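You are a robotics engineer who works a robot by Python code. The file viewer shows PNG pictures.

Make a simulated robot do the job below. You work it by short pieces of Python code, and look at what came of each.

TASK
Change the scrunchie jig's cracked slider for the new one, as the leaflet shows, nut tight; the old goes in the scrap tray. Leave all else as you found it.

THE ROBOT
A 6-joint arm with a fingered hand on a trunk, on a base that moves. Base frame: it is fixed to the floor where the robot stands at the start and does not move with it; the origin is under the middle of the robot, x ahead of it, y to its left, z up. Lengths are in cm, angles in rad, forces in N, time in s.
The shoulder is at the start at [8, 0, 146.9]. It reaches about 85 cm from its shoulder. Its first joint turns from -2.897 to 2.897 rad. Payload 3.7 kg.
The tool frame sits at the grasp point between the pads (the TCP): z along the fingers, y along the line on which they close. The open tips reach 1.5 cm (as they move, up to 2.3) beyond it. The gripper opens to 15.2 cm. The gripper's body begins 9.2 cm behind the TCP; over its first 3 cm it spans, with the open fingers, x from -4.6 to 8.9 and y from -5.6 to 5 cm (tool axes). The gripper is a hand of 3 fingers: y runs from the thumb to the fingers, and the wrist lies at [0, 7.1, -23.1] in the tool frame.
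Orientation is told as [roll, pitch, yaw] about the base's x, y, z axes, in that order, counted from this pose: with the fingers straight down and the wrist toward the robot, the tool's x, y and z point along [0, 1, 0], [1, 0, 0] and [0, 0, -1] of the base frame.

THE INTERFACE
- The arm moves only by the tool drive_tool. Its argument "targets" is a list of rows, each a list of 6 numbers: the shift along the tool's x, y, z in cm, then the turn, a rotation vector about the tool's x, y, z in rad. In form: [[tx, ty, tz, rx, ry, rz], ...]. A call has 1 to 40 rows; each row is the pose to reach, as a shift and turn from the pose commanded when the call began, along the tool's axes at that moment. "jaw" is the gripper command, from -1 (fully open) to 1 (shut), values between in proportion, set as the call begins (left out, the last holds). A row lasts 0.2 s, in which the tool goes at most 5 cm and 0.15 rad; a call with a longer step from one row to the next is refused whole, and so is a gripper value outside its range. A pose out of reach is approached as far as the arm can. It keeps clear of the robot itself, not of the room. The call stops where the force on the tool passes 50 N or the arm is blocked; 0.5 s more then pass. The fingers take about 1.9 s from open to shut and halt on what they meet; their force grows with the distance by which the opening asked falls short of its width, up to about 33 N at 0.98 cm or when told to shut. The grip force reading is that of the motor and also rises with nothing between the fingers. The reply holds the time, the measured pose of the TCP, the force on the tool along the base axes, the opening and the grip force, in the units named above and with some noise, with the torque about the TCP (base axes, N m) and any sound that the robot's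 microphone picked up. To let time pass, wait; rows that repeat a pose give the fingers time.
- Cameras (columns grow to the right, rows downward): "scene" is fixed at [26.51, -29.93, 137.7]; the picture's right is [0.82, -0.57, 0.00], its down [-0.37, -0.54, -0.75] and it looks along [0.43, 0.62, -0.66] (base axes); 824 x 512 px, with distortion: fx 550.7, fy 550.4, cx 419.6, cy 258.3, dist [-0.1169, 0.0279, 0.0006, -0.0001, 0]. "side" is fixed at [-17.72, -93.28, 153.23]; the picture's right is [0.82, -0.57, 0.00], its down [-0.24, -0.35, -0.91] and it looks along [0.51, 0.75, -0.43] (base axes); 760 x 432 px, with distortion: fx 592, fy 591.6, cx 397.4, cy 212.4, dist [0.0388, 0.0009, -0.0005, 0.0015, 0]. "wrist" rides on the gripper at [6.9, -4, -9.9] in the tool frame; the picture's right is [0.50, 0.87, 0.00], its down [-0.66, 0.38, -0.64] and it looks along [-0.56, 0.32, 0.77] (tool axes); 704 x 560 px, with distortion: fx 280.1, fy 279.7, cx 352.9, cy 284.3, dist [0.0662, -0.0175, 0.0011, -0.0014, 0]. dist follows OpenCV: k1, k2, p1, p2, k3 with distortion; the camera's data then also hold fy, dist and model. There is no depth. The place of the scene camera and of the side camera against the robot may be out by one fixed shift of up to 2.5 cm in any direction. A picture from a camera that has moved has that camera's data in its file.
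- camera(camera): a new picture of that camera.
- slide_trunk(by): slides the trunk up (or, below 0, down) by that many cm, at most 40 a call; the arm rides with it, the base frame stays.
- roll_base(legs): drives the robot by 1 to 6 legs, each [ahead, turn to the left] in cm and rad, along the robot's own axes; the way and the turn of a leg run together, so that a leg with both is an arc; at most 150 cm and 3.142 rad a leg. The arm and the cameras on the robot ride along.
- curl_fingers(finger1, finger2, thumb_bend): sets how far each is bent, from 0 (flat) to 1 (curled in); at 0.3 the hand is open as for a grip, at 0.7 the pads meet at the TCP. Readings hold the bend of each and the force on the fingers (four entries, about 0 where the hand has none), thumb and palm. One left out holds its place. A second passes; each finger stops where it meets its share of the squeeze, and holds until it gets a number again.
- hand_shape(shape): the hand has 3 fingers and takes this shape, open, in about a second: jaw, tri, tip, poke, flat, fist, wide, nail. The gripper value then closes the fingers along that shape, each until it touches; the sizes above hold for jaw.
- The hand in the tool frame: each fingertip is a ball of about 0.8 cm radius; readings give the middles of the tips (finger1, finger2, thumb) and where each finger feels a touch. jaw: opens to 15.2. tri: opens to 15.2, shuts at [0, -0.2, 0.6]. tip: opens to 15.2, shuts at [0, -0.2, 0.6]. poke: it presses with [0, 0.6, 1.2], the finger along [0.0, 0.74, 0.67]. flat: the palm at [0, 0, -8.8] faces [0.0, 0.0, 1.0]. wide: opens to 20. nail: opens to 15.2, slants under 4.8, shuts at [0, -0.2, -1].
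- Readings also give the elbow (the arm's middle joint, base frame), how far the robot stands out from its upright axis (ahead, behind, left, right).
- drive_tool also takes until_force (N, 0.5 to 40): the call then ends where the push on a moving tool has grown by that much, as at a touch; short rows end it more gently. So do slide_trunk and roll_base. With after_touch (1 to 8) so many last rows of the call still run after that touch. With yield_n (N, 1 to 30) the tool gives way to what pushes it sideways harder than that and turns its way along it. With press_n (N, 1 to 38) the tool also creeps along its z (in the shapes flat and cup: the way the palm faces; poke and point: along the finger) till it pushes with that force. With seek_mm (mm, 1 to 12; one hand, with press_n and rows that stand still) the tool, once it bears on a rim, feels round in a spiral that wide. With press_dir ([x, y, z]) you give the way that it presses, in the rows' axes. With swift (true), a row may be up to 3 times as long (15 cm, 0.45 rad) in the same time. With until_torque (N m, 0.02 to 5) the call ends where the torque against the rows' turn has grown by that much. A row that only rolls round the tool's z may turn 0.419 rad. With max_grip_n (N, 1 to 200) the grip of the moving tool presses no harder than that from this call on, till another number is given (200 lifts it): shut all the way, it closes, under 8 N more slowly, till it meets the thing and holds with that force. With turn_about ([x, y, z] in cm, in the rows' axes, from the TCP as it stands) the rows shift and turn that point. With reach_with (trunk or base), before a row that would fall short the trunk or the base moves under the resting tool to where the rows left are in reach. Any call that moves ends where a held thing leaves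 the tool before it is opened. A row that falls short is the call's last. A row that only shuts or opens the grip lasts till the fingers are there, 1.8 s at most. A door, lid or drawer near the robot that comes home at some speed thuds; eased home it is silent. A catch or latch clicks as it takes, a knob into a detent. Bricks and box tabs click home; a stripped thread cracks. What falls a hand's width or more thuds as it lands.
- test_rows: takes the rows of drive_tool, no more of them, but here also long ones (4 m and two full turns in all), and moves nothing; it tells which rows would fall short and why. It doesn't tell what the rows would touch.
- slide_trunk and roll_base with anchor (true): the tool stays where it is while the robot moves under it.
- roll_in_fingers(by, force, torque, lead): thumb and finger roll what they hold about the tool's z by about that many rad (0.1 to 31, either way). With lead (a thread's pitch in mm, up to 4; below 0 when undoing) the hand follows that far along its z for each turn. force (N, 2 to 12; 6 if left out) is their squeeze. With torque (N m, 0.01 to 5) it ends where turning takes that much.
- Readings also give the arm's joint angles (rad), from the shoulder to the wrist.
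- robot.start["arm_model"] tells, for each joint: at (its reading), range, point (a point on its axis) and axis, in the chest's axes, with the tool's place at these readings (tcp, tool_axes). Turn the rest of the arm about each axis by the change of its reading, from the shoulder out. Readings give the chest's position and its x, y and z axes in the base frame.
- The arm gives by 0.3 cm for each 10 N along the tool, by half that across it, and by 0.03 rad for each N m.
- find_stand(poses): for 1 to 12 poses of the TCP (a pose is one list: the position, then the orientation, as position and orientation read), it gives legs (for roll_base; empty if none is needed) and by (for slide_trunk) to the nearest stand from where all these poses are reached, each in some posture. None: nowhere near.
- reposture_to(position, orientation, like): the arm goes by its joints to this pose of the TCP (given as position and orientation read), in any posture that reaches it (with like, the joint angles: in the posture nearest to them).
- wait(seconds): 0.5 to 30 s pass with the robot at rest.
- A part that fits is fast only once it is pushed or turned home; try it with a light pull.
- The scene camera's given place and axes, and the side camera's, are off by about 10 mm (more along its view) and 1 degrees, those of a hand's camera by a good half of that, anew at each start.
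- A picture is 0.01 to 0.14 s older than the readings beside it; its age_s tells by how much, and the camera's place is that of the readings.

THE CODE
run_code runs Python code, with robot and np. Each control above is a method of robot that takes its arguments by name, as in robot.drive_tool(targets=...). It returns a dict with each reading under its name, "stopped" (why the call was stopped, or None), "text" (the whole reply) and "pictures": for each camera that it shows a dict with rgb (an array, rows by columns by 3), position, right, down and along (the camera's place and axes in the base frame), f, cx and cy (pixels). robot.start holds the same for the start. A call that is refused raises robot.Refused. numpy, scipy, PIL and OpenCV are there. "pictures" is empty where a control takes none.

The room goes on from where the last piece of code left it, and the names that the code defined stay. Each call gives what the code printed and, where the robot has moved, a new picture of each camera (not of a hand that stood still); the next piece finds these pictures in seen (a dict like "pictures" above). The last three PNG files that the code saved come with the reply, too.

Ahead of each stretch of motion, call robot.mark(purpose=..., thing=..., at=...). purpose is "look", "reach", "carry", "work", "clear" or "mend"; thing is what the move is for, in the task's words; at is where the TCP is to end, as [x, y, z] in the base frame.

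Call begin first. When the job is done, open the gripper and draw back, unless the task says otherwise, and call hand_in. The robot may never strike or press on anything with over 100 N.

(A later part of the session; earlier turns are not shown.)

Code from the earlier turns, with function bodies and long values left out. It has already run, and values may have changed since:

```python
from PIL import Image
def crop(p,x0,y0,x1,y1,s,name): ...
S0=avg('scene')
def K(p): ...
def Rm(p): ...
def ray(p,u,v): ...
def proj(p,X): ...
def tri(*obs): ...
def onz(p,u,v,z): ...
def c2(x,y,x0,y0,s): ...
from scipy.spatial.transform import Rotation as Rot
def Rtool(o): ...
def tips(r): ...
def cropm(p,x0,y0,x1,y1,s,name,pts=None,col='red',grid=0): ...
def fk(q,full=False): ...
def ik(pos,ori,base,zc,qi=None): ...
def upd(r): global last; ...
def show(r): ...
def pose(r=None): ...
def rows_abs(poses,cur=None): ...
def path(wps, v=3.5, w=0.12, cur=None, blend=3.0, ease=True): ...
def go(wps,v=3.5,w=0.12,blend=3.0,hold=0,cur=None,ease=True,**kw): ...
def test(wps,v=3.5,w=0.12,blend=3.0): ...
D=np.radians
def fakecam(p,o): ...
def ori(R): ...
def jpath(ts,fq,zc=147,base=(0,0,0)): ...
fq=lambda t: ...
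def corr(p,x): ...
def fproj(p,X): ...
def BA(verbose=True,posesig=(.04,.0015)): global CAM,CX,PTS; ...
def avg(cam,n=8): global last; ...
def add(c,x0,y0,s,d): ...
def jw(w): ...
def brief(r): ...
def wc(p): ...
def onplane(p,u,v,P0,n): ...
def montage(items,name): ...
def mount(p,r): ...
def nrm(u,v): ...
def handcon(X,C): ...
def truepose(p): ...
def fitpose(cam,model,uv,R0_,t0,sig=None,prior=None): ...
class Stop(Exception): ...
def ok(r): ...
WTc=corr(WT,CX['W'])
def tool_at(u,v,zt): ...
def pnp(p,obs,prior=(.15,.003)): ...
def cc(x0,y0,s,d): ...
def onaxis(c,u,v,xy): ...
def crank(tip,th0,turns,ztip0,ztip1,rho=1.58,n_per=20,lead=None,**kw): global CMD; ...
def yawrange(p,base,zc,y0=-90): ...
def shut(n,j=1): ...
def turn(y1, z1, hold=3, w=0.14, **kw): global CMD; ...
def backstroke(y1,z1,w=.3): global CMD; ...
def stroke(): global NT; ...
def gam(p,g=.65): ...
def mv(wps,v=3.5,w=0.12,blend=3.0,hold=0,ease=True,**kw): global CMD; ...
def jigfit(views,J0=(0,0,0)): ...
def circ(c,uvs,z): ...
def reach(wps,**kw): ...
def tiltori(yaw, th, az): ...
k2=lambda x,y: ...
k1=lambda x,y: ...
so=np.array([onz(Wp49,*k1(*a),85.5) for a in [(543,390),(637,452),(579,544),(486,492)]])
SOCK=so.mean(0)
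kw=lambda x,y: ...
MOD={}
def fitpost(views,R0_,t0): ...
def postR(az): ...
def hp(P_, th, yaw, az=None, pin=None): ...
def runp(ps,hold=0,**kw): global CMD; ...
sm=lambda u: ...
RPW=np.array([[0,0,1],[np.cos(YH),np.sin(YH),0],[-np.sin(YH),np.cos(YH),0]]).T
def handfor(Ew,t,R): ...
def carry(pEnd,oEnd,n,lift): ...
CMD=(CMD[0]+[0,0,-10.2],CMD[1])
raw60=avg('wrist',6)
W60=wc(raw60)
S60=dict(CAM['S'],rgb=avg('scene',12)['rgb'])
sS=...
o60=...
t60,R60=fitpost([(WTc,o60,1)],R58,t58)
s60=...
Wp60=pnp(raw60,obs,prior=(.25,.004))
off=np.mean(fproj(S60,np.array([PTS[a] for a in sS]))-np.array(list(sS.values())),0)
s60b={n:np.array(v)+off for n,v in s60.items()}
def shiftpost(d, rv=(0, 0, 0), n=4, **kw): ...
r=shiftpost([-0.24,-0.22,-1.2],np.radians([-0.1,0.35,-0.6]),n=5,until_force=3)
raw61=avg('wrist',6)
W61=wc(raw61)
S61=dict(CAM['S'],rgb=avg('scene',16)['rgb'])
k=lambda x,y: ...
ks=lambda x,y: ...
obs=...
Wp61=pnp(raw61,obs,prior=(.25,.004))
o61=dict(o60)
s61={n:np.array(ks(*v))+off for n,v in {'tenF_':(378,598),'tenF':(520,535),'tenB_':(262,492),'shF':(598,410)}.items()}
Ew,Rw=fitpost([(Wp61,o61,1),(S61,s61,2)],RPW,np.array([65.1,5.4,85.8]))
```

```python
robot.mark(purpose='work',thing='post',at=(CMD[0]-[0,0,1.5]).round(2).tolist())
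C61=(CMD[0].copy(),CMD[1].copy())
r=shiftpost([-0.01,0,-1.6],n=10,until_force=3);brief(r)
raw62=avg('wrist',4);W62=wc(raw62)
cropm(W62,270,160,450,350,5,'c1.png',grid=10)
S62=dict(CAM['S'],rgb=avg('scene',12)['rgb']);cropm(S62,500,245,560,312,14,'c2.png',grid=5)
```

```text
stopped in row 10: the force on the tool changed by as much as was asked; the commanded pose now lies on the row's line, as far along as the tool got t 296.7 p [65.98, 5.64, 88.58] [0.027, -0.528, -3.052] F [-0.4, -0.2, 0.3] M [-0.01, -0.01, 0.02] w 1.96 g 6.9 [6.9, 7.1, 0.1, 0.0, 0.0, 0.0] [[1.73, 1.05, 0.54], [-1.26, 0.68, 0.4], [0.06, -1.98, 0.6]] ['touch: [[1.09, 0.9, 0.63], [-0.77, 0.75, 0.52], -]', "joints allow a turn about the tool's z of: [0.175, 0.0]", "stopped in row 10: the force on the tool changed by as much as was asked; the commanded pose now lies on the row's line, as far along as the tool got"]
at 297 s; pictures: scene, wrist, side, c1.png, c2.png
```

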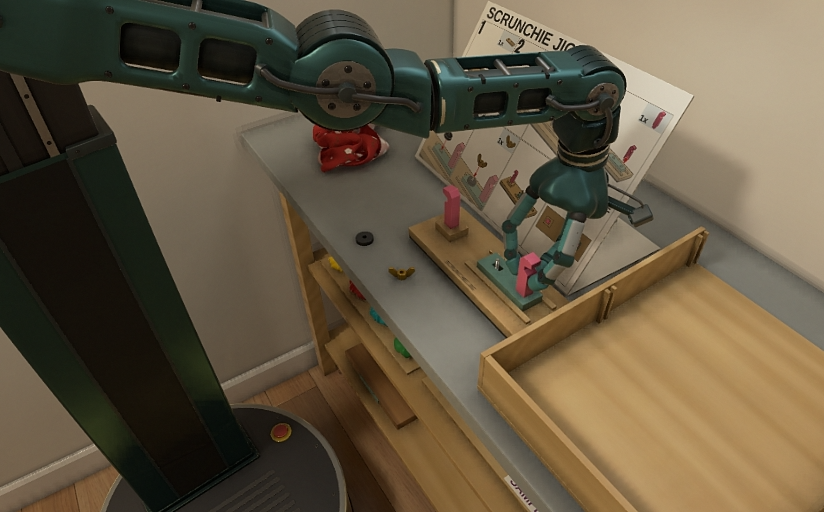

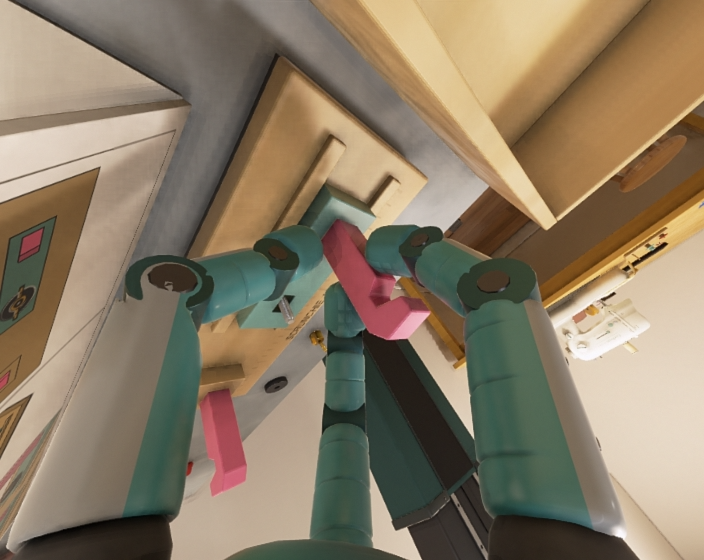

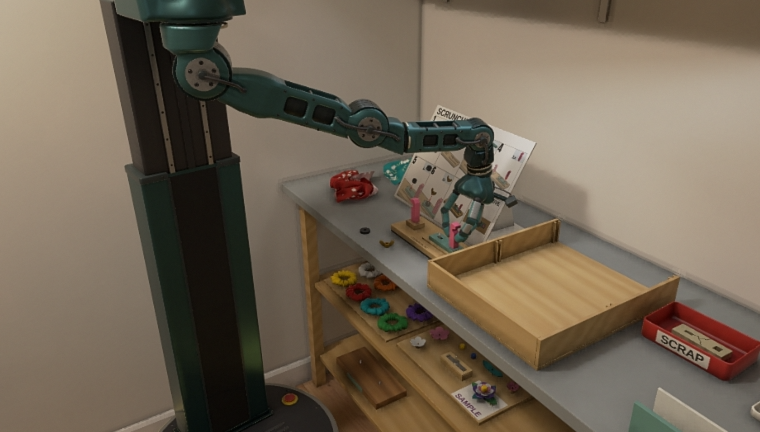

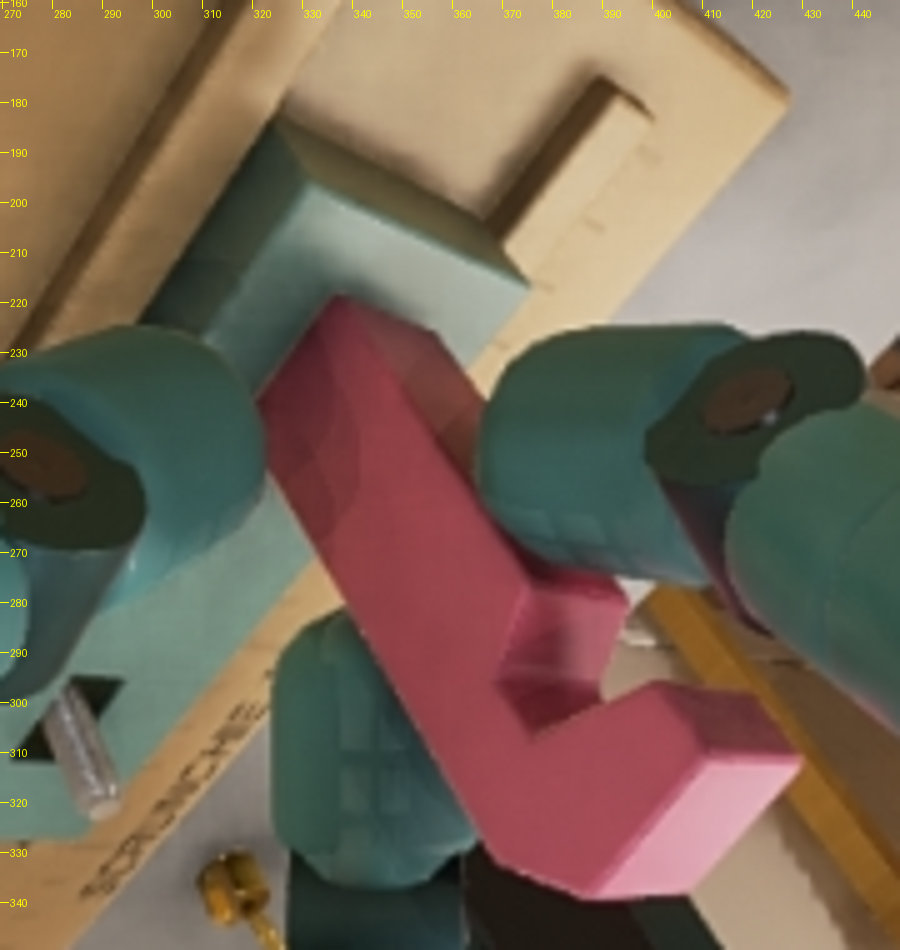

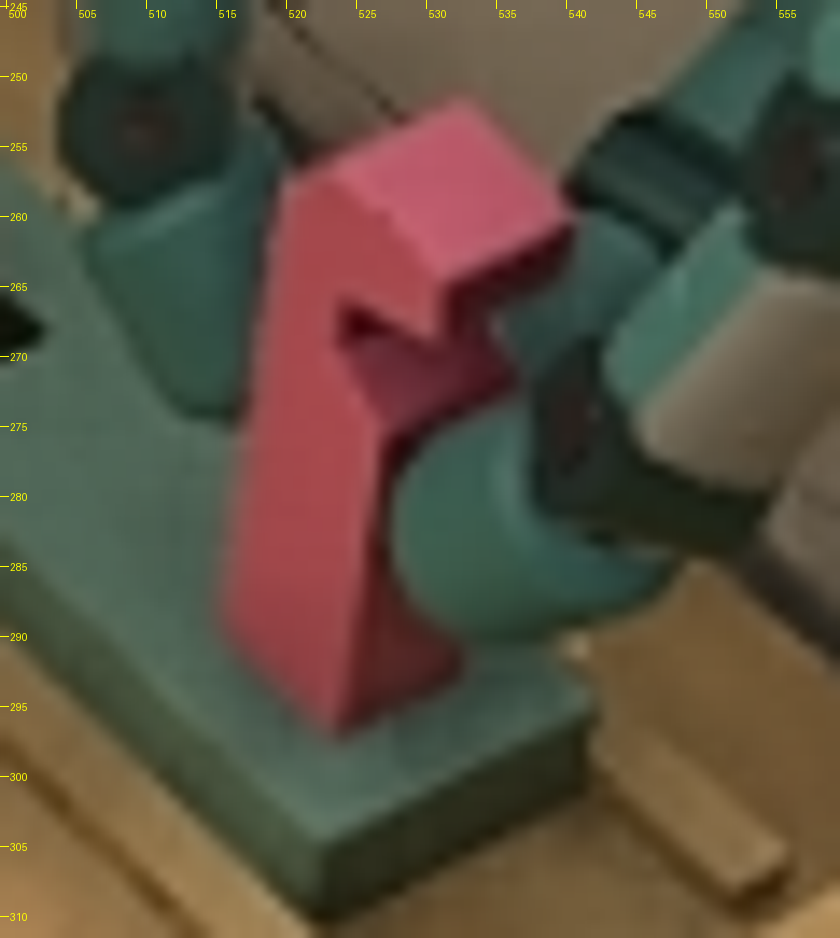

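```python
CMD=(C61[0]-[0.01,0,1.5],C61[1])
dn=(Rtool(CMD[1]).T@[0,0,-1.]).tolist()
r=upd(robot.drive_tool(targets=[[0]*6]*7,press_n=10,press_dir=dn));brief(r)
raw63=avg('wrist',4);W63=wc(raw63)
cropm(W63,270,160,450,350,5,'c1.png',grid=10)
S63=dict(CAM['S'],rgb=avg('scene',12)['rgb']);cropm(S63,500,245,560,312,14,'c2.png',grid=5)
```

```text
None t 298.3 p [66.16, 5.63, 88.23] [0.029, -0.528, -3.054] F [0.0, 0.6, 7.4] M [0.0, 0.09, -0.04] w 2.01 g 7.3 [6.8, 7.8, 0.0, 0.0, 0.0, 0.0] [[1.73, 1.05, 0.54], [-1.16, 0.76, 0.34], [0.06, -1.98, 0.6]] ['mean force: [-0.63, -0.01, 6.75]', 'touch: [[1.14, 0.9, 0.56], [-0.68, 0.82, 0.53], -]', "joints allow a turn about the tool's z of: [0.175, 0.0]"]
at 298 s; pictures: scene, wrist, side, c1.png, c2.png
```

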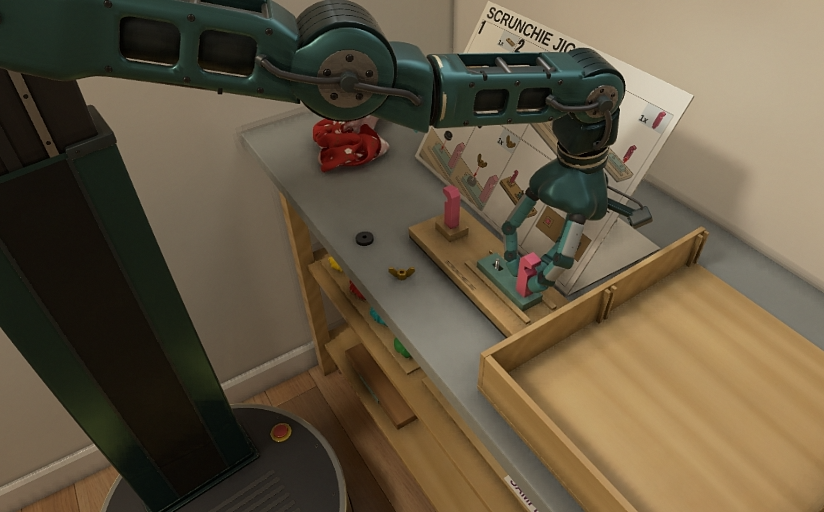

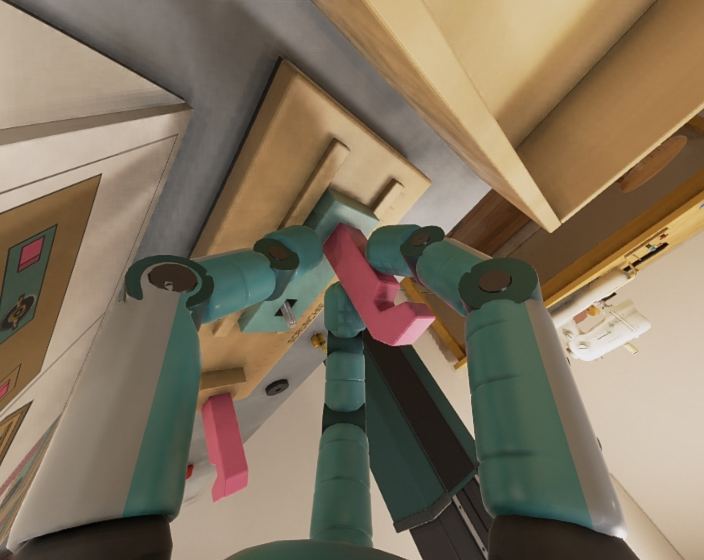

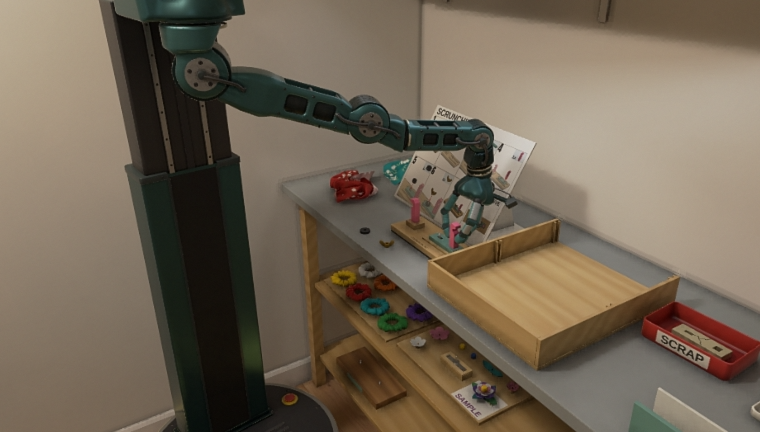

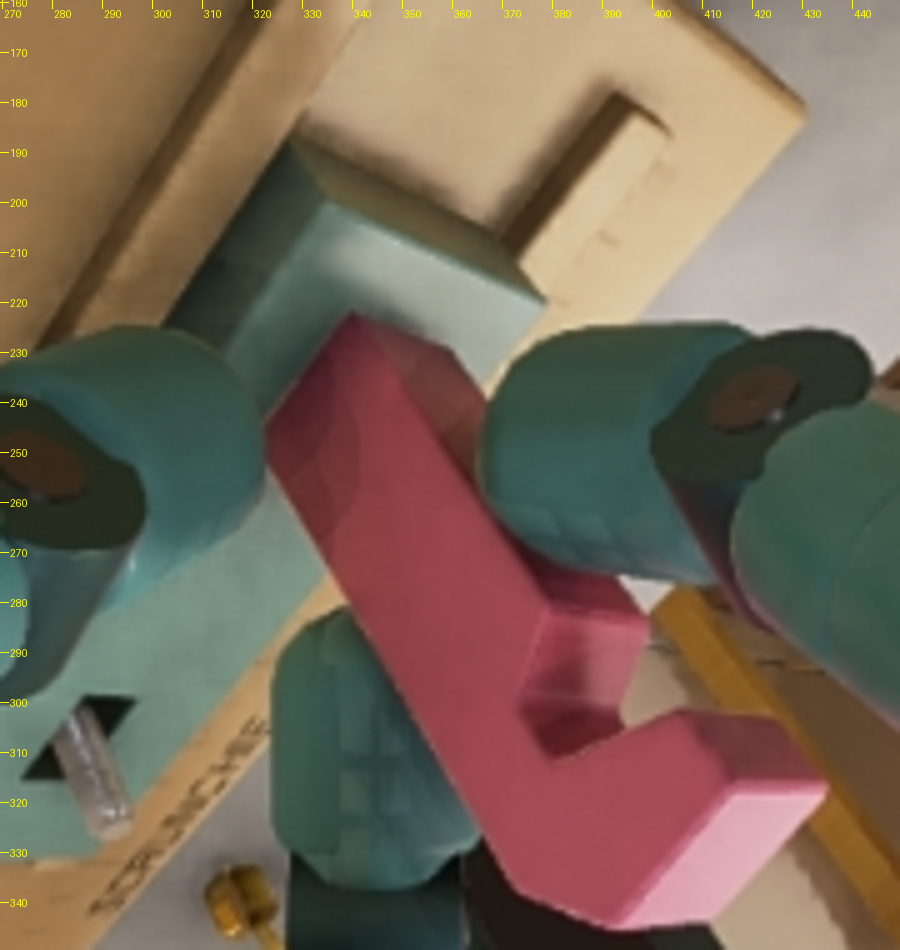

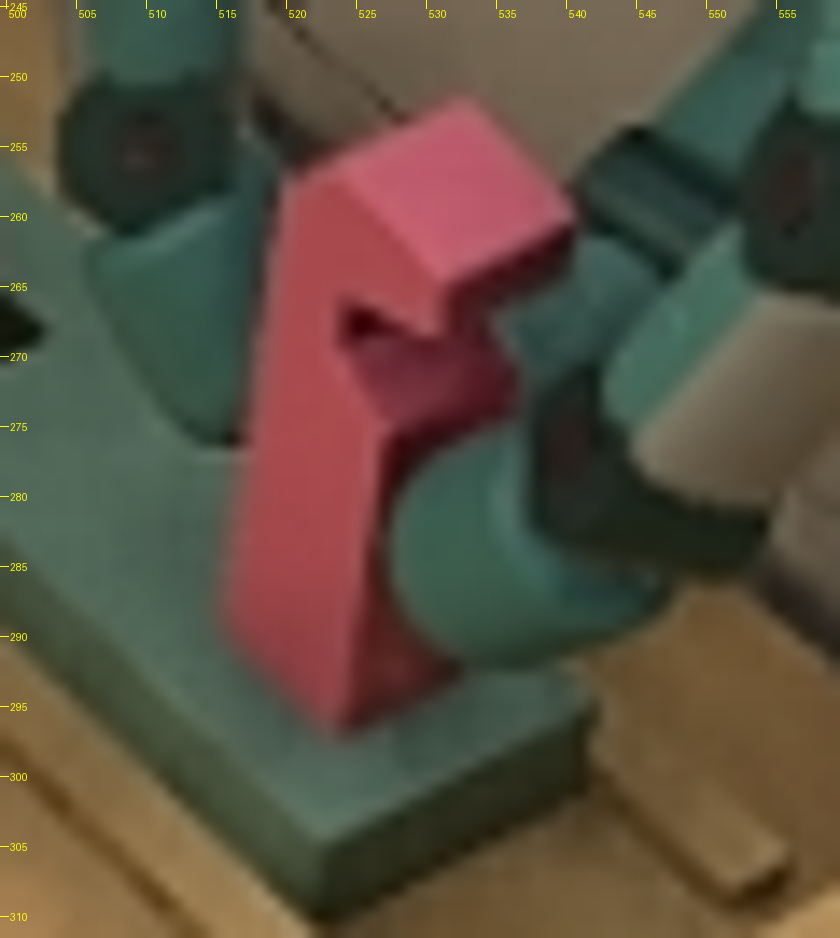

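```python
CMD=(np.array([66.07,5.6,88.02]),C61[1])
r=runp([(CMD[0]+[0,0,z],CMD[1]) for z in (.12,.25,.38,.5,.58)],until_force=12);brief(r)
raw64=avg('wrist',4);W64=wc(raw64)
cropm(W64,270,160,450,350,5,'c1.png',grid=10)
S64=dict(CAM['S'],rgb=avg('scene',12)['rgb'])
a=[np.array(Image.fromarray(s['rgb']).crop((470,240,560,320)).resize((720,640),Image.BICUBIC)) for s in (S63,S64)]
Image.fromarray(np.hstack(a)).save('c2.png')
```

```text
None t 299.7 p [65.96, 5.53, 88.6] [0.027, -0.528, -3.052] F [0.5, -0.5, -0.8] M [-0.01, 0.01, 0.01] w 1.99 g 6.9 [6.7, 6.9, 0.0, 0.0, 0.0, 0.0] [[1.73, 1.05, 0.54], [-1.24, 0.71, 0.5], [0.06, -1.98, 0.6]] ['touch: [[1.17, 0.94, 0.52], [-0.56, 0.81, 0.41], -]', "joints allow a turn about the tool's z of: [0.175, 0.0]"]
at 300 s; pictures: scene, wrist, side, c1.png, c2.png
```

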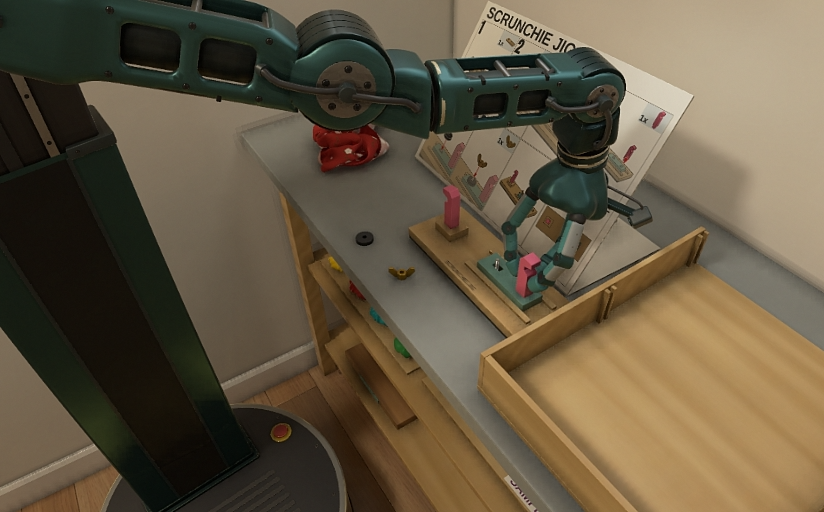

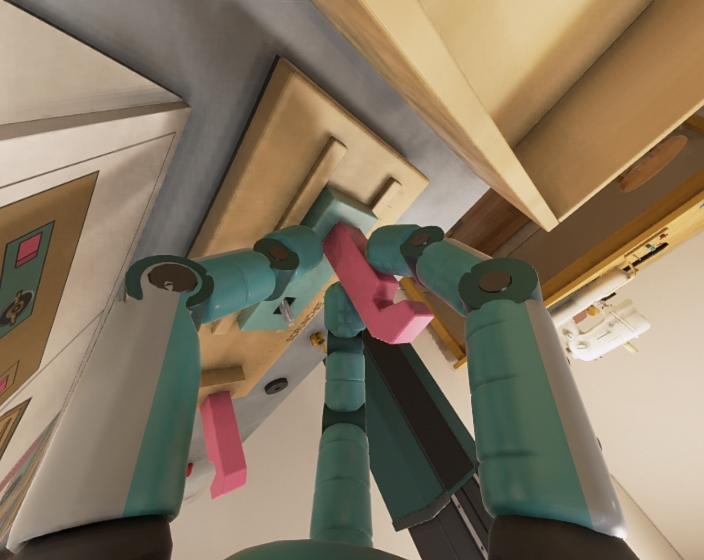

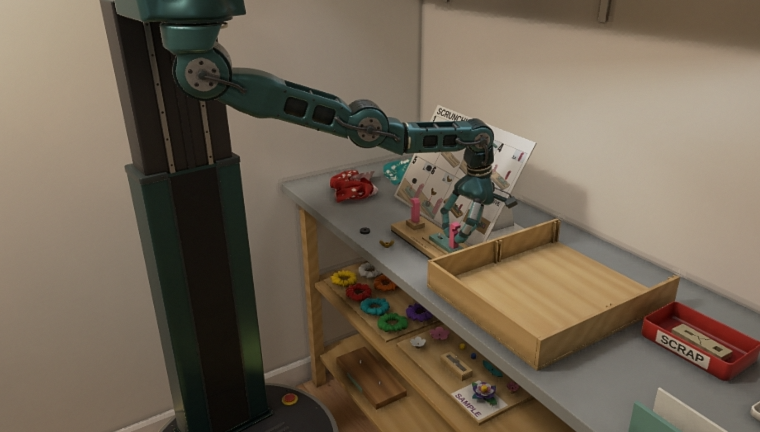

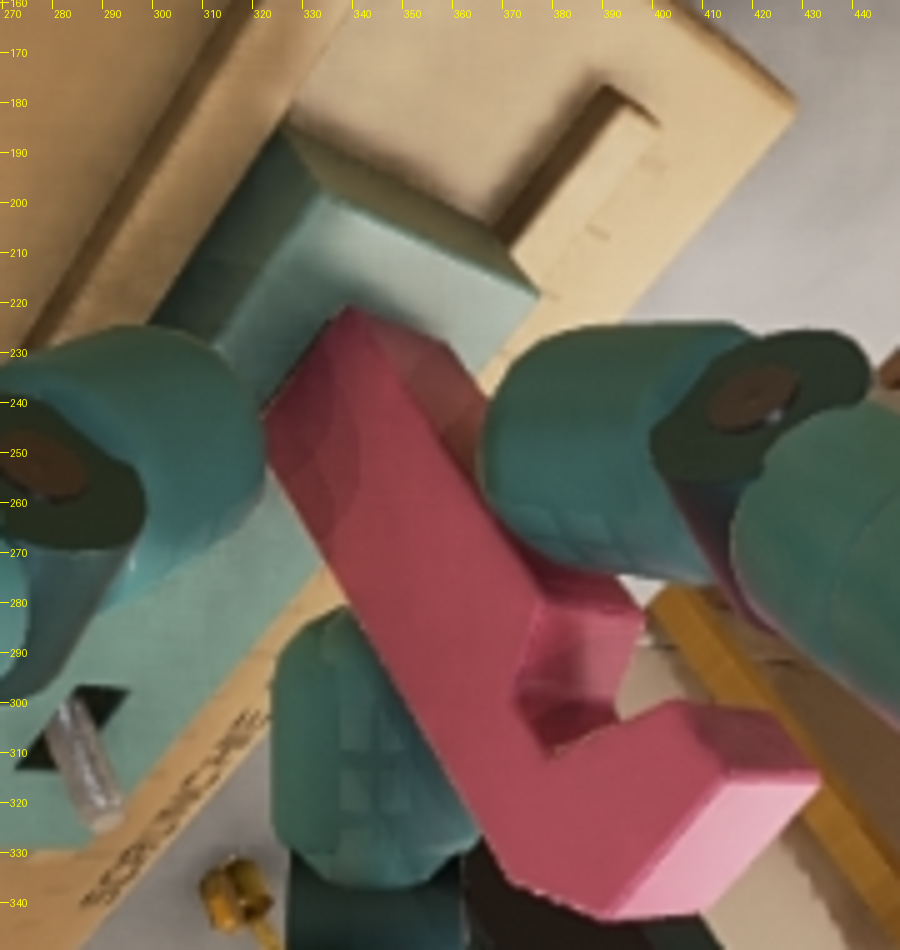

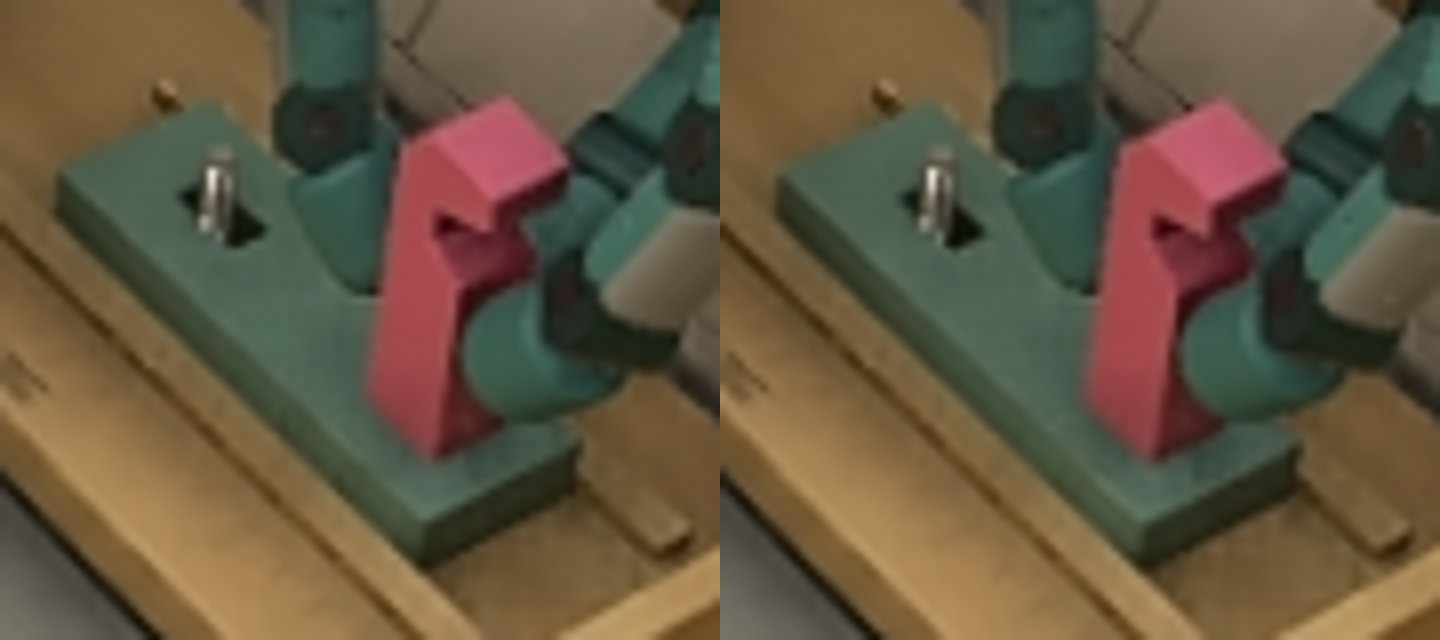

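```python
r=runp([(CMD[0]+[0,0,z],CMD[1]) for z in (.1,.2,.3,.36)],until_force=4);brief(r)
raw65=avg('wrist',4);W65=wc(raw65)
cropm(W65,270,160,450,350,5,'c1.png',grid=10)
S65=dict(CAM['S'],rgb=avg('scene',12)['rgb'])
a=[np.array(Image.fromarray(s['rgb']).crop((470,240,560,320)).resize((720,640),Image.BICUBIC)) for s in (S64,S65)]
Image.fromarray(np.hstack(a)).save('c2.png')
```

```text
None t 300.8 p [66.01, 5.64, 88.83] [0.027, -0.529, -3.051] F [-0.3, -0.9, 0.6] M [0.01, -0.02, 0.02] w 1.99 g 6.9 [6.7, 6.7, 0.0, 0.0, 0.1, 0.1] [[1.73, 1.05, 0.54], [-1.24, 0.71, 0.5], [0.06, -1.98, 0.6]] ['touch: [[1.15, 0.88, 0.63], [-0.66, 0.82, 0.41], -]', "joints allow a turn about the tool's z of: [0.175, 0.0]"]
at 301 s; pictures: scene, wrist, side, c1.png, c2.png
```

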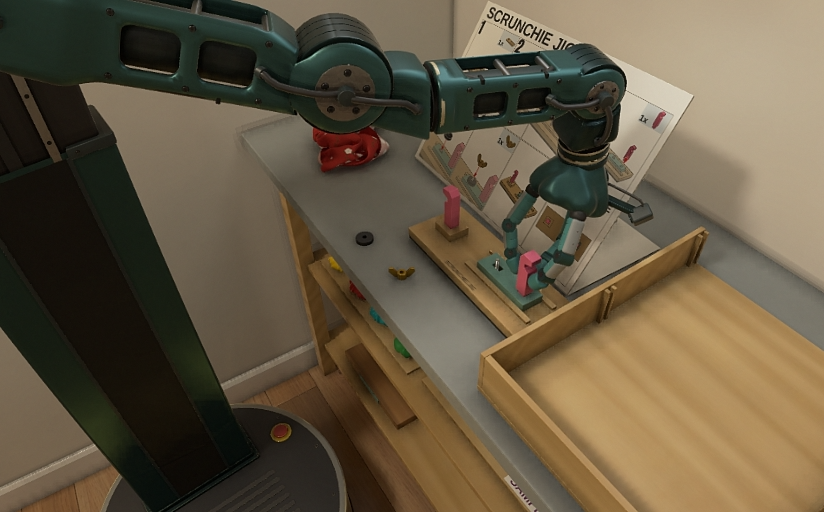

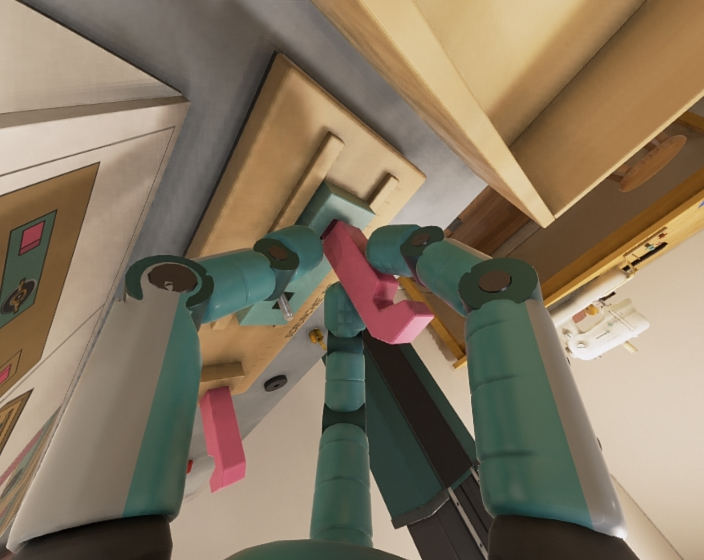

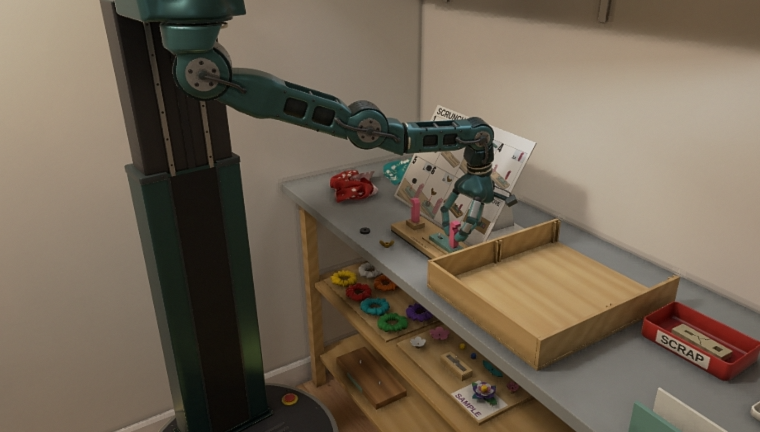

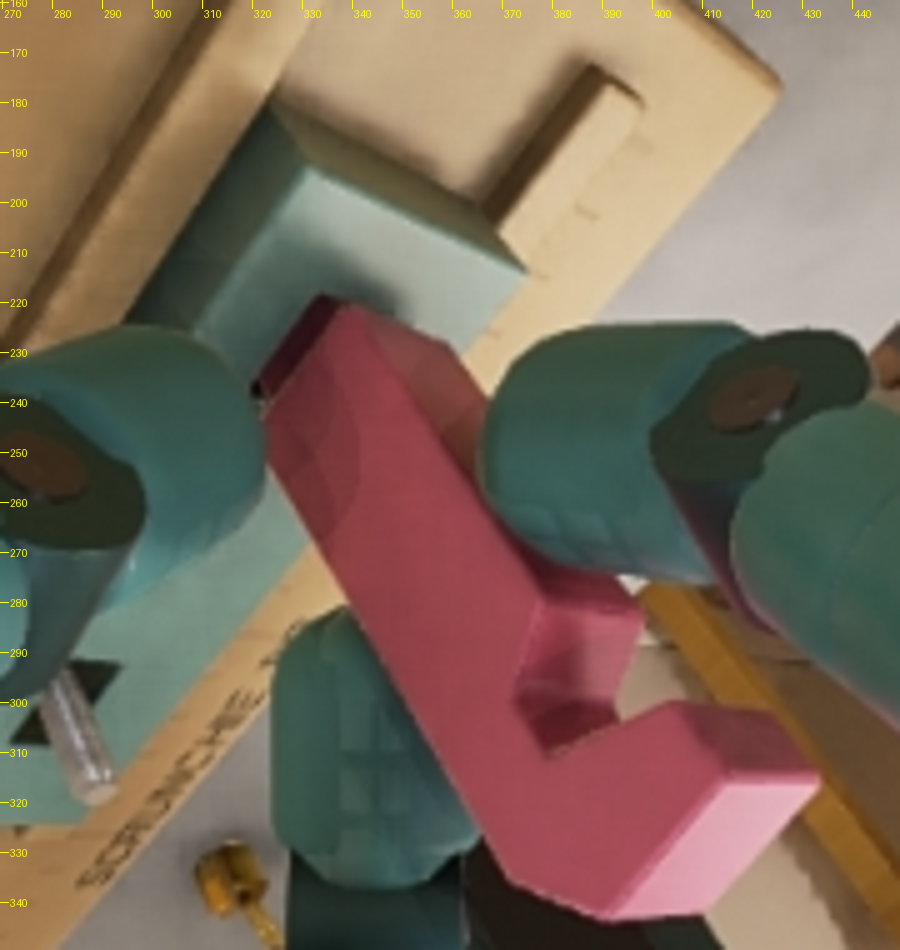

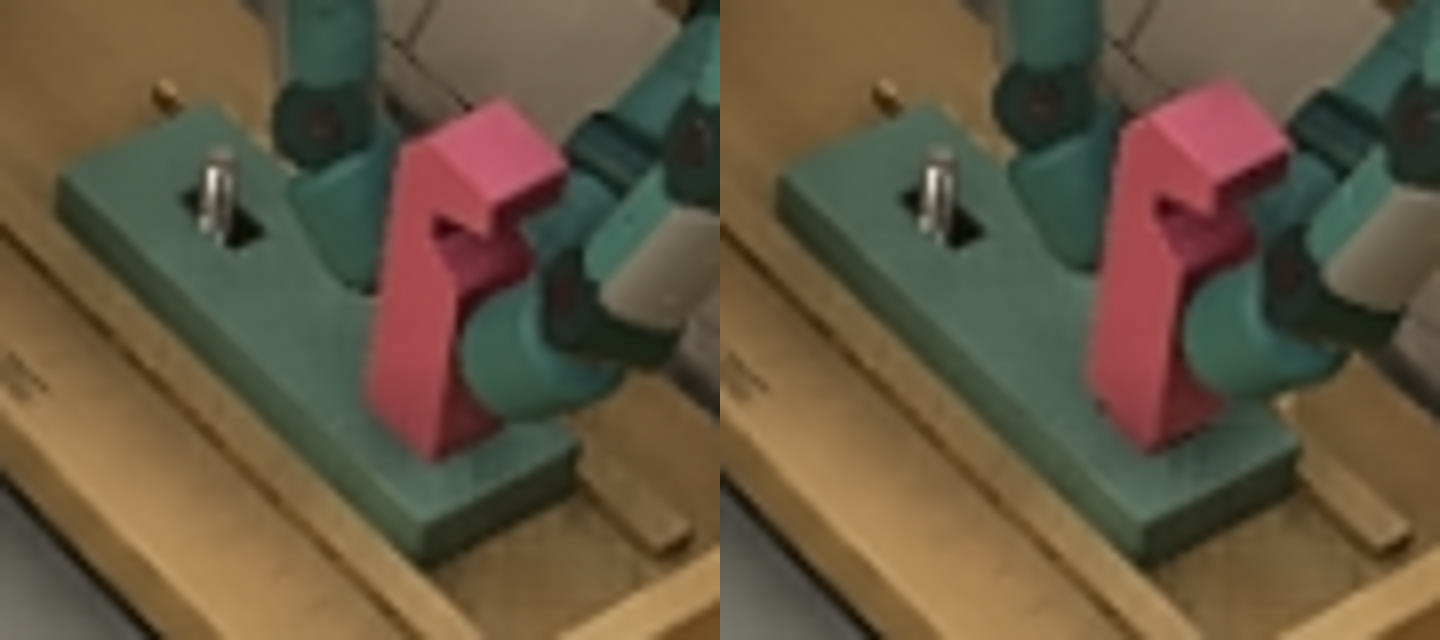

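```python
robot.mark(purpose='work',thing='post',at=[66.05,5.55,88.2])
r=ok(runp([(CMD[0]+[0,0,z],CMD[1]) for z in (.1,.2)],max_grip_n=30))
r=ok(upd(robot.curl_fingers(finger1=0.8,finger2=0.8)));print(r['bend'])
r=ok(runp([(CMD[0]+[0,0,z],CMD[1]) for z in (.2,.55,.9,1.05)],until_force=6))
raw66=avg('wrist',6);W66=wc(raw66)
cropm(W66,270,160,450,350,5.5,'c1.png',grid=10)
S66=dict(CAM['S'],rgb=avg('scene',16)['rgb']);cropm(S66,505,235,555,310,14,'c2.png',grid=5)
a=[np.array(Image.fromarray(s['rgb']).crop((500,240,555,315)).resize((660,900),Image.BICUBIC)) for s in (S0,S64)]
Image.fromarray(np.hstack(a)).save('c3.png')
```

```text
None t 301.5 p [66.12, 5.6, 89.04] [0.028, -0.529, -3.051] F [0.2, 0.1, -0.3] M [0.0, 0.0, 0.02] w 1.99 g 6.2 [6.8, 6.8, 0.1, 0.0, 0.0, 0.0] [[1.73, 1.05, 0.54], [-1.24, 0.71, 0.5], [0.06, -1.98, 0.6]] ['touch: [[1.26, 0.89, 0.57], [-0.52, 0.78, 0.47], -]', "joints allow a turn about the tool's z of: [0.175, 0.0]"]
None t 302.4 p [66.1, 5.6, 89.03] [0.028, -0.529, -3.051] F [-0.5, 0.0, 0.2] M [0.0, -0.03, 0.03] w 1.99 g 11.8 [11.8, 11.8, 0.0, 0.0, 0.0, 0.1] [[1.75, 1.04, 0.7], [-1.12, 0.69, 0.31], [0.06, -1.98, 0.6]] ['mean force: [-0.18, -0.04, 0.05]', 'touch: [[1.29, 0.94, 0.54], [-0.62, 0.82, 0.66], -]']
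[0.64, 0.69, 0.64]
None t 303.7 p [66.03, 5.51, 90.12] [0.029, -0.537, -3.05] F [0.1, 0.0, 0.0] M [0.03, 0.06, 0.01] w 1.99 g 11.8 [11.7, 11.8, 0.0, 0.0, 0.0, 0.0] [[1.75, 1.04, 0.7], [-1.12, 0.69, 0.31], [0.06, -1.98, 0.6]] ['touch: [[1.18, 0.96, 0.63], [-0.6, 0.74, 0.6], -]', "joints allow a turn about the tool's z of: [0.175, -0.175]"]
at 304 s; pictures: scene, wrist, side, c1.png, c2.png, c3.png
```

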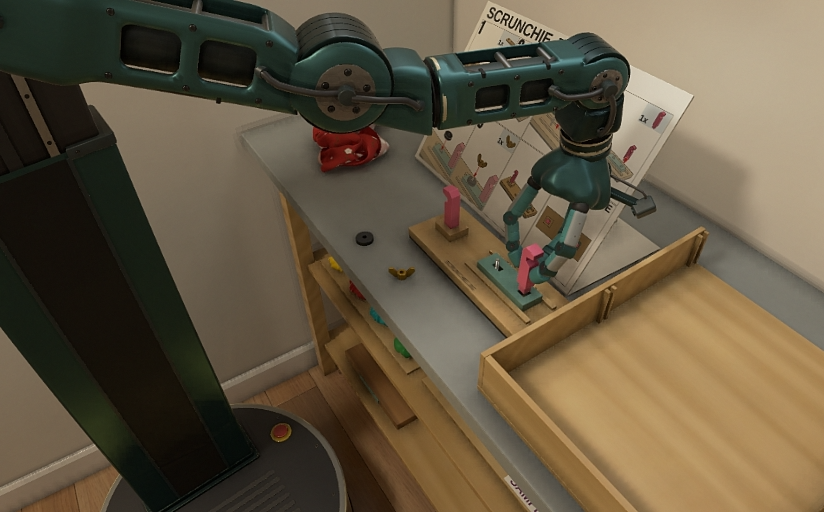

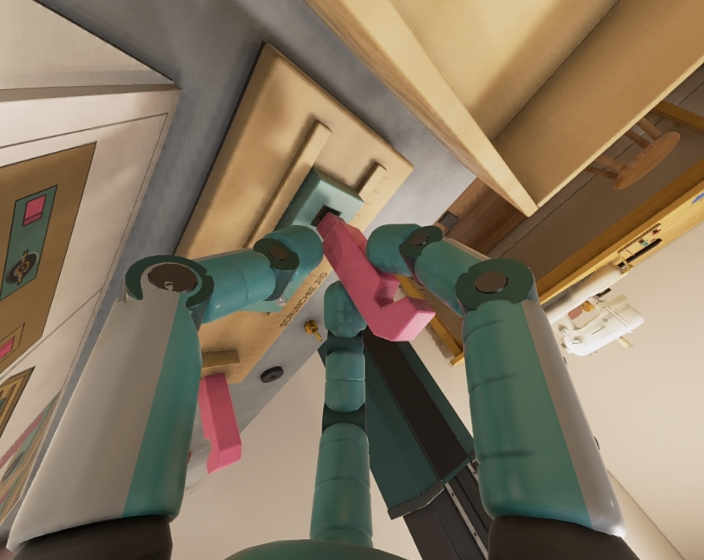

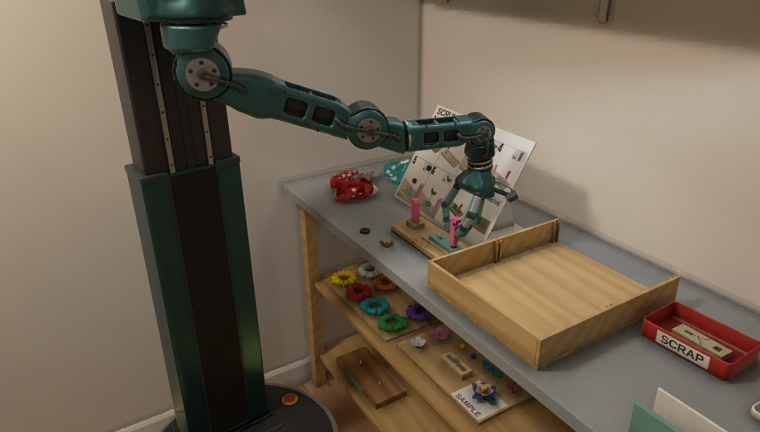

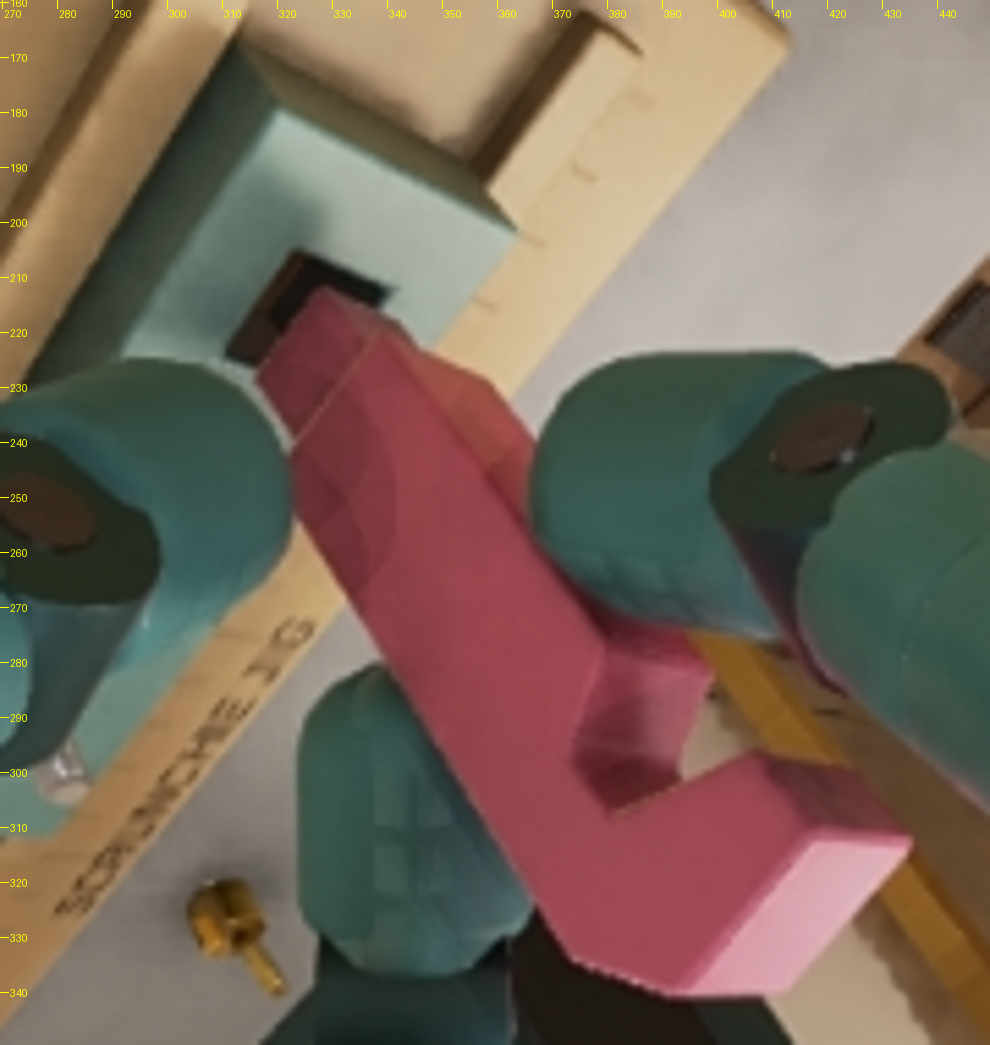

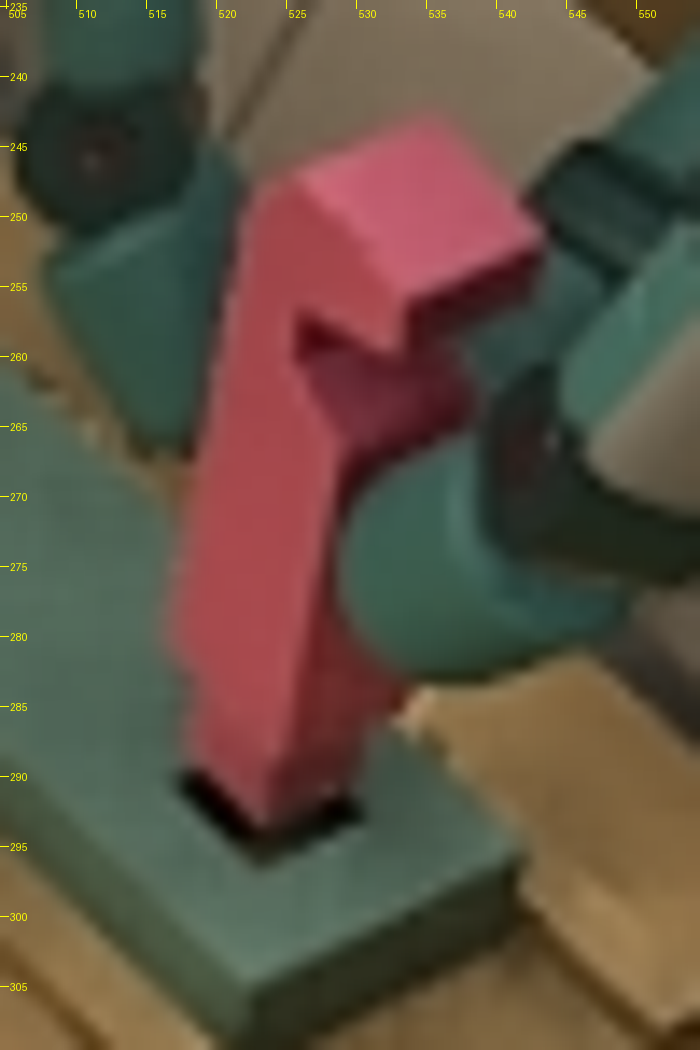

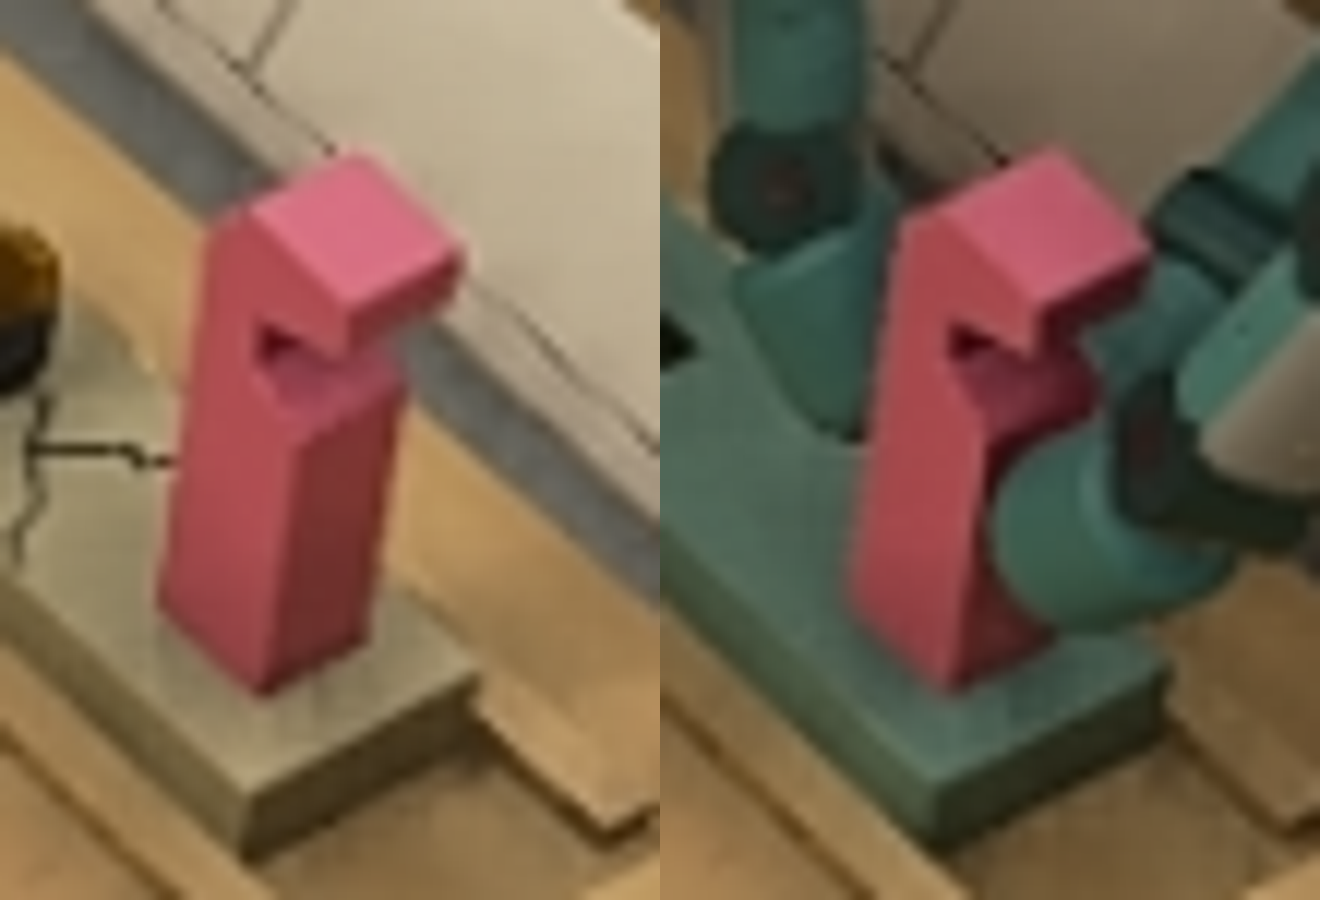

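```python
k=lambda x,y:c2(x,y,270,160,5.5);ks=lambda x,y:c2(x,y,505,235,14)
obs={'ns_FR':k(298,248),'ns_NR':k(400,288),'ns_FL':k(222,356),'nsl_FR':k(277,110),'nsl_NR':k(520,233),'railN':k(642,56),'bdNR':k(795,45),'railFR':(332,130)}
Wp66=pnp(raw66,obs,prior=(.25,.004));print((fproj(Wp66,np.array([PTS[a] for a in obs]))-np.array(list(obs.values()))).round(1).tolist())
o66={'tenF':k(320,287),'tenB':k(255,381),'tenF_':k(402,325),'shF':k(381,335),'shF_':k(492,383),'n0':k(605,650),'n0_':k(712,675),'n1':k(573,758),'n2':k(613,817),'hk1':k(752,752),'hk2':k(815,838),'hk1_':k(858,770),'hk2_':k(913,843),'top':k(677,997),'top_':k(783,993),'ch':k(571,958)}
t60,R60=fitpost([(WTc,o66,1)],R60,t60)
sS={'ns_FR':ks(368,815),'ns_NR':ks(260,870),'ns_NL':ks(172,785),'nsl_FR':ks(525,858),'nsl_NR':ks(248,988)}
d_=fproj(S66,np.array([PTS[a] for a in sS]))-np.array(list(sS.values()));print(d_.round(1).tolist());off=d_.mean(0)
s66={n:np.array(ks(*v))+off for n,v in {'tenF_':(266,828),'tenF':(358,775),'tenB_':(185,755),'hk1_':(400,352),'hk2_':(405,300),'hk2':(548,237),'top':(432,110),'top_':(295,176),'n0_':(345,445)}.items()}
Ew,Rw=fitpost([(Wp66,o66,1),(S66,s66,1)],RPW,np.array([65.1,5.4,85.9]))
for n in ('tenF','tenF_'): print(n,tri((Wp66,*o66[n]),(S66,*s66[n])))
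YH=D(-92.6);RPW=np.array([[0,0,1],[np.cos(YH),np.sin(YH),0],[-np.sin(YH),np.cos(YH),0]]).T
rv=Rot.from_matrix(RPW@Rw.T).as_rotvec();print(SOCK-Ew,np.degrees(rv))
```

```text
pnp shift [0.24 0.17 0.14] res 1.7
[[-0.1, 0.3], [-1.7, 0.6], [0.2, 0.1], [-0.4, -0.6], [0.1, -0.8], [0.2, -0.5], [0.7, 0.1], [0.9, 0.8]]
end [ 0.15 -1.11  4.2 ] a [ 0.039  0.516 -0.856] h [0.984 0.128 0.122] res 1.4 sd [0.018 0.015 0.029 0.004 0.005 0.007]
[[-0.3, -0.5], [-0.4, -0.7], [-0.3, -0.5], [0.4, -1.6], [0.5, -0.7]]
end [65.14  5.42 86.01] a [ 0.005 -0.018  1.   ] h [-0.067 -0.998 -0.018] res 1.3 sd [0.017 0.013 0.009 0.002 0.003 0.007]
tenF (array([65.7 ,  4.81, 86.01]), [0.03, 0.03])
tenF_ (array([64.56,  4.86, 85.99]), [0.02, 0.02])
[-0.00641287  0.0006259  -0.50514815] [-1.0280948  -0.28053798  1.26338316]
at 304 s; pictures: none, as the robot has not moved
```

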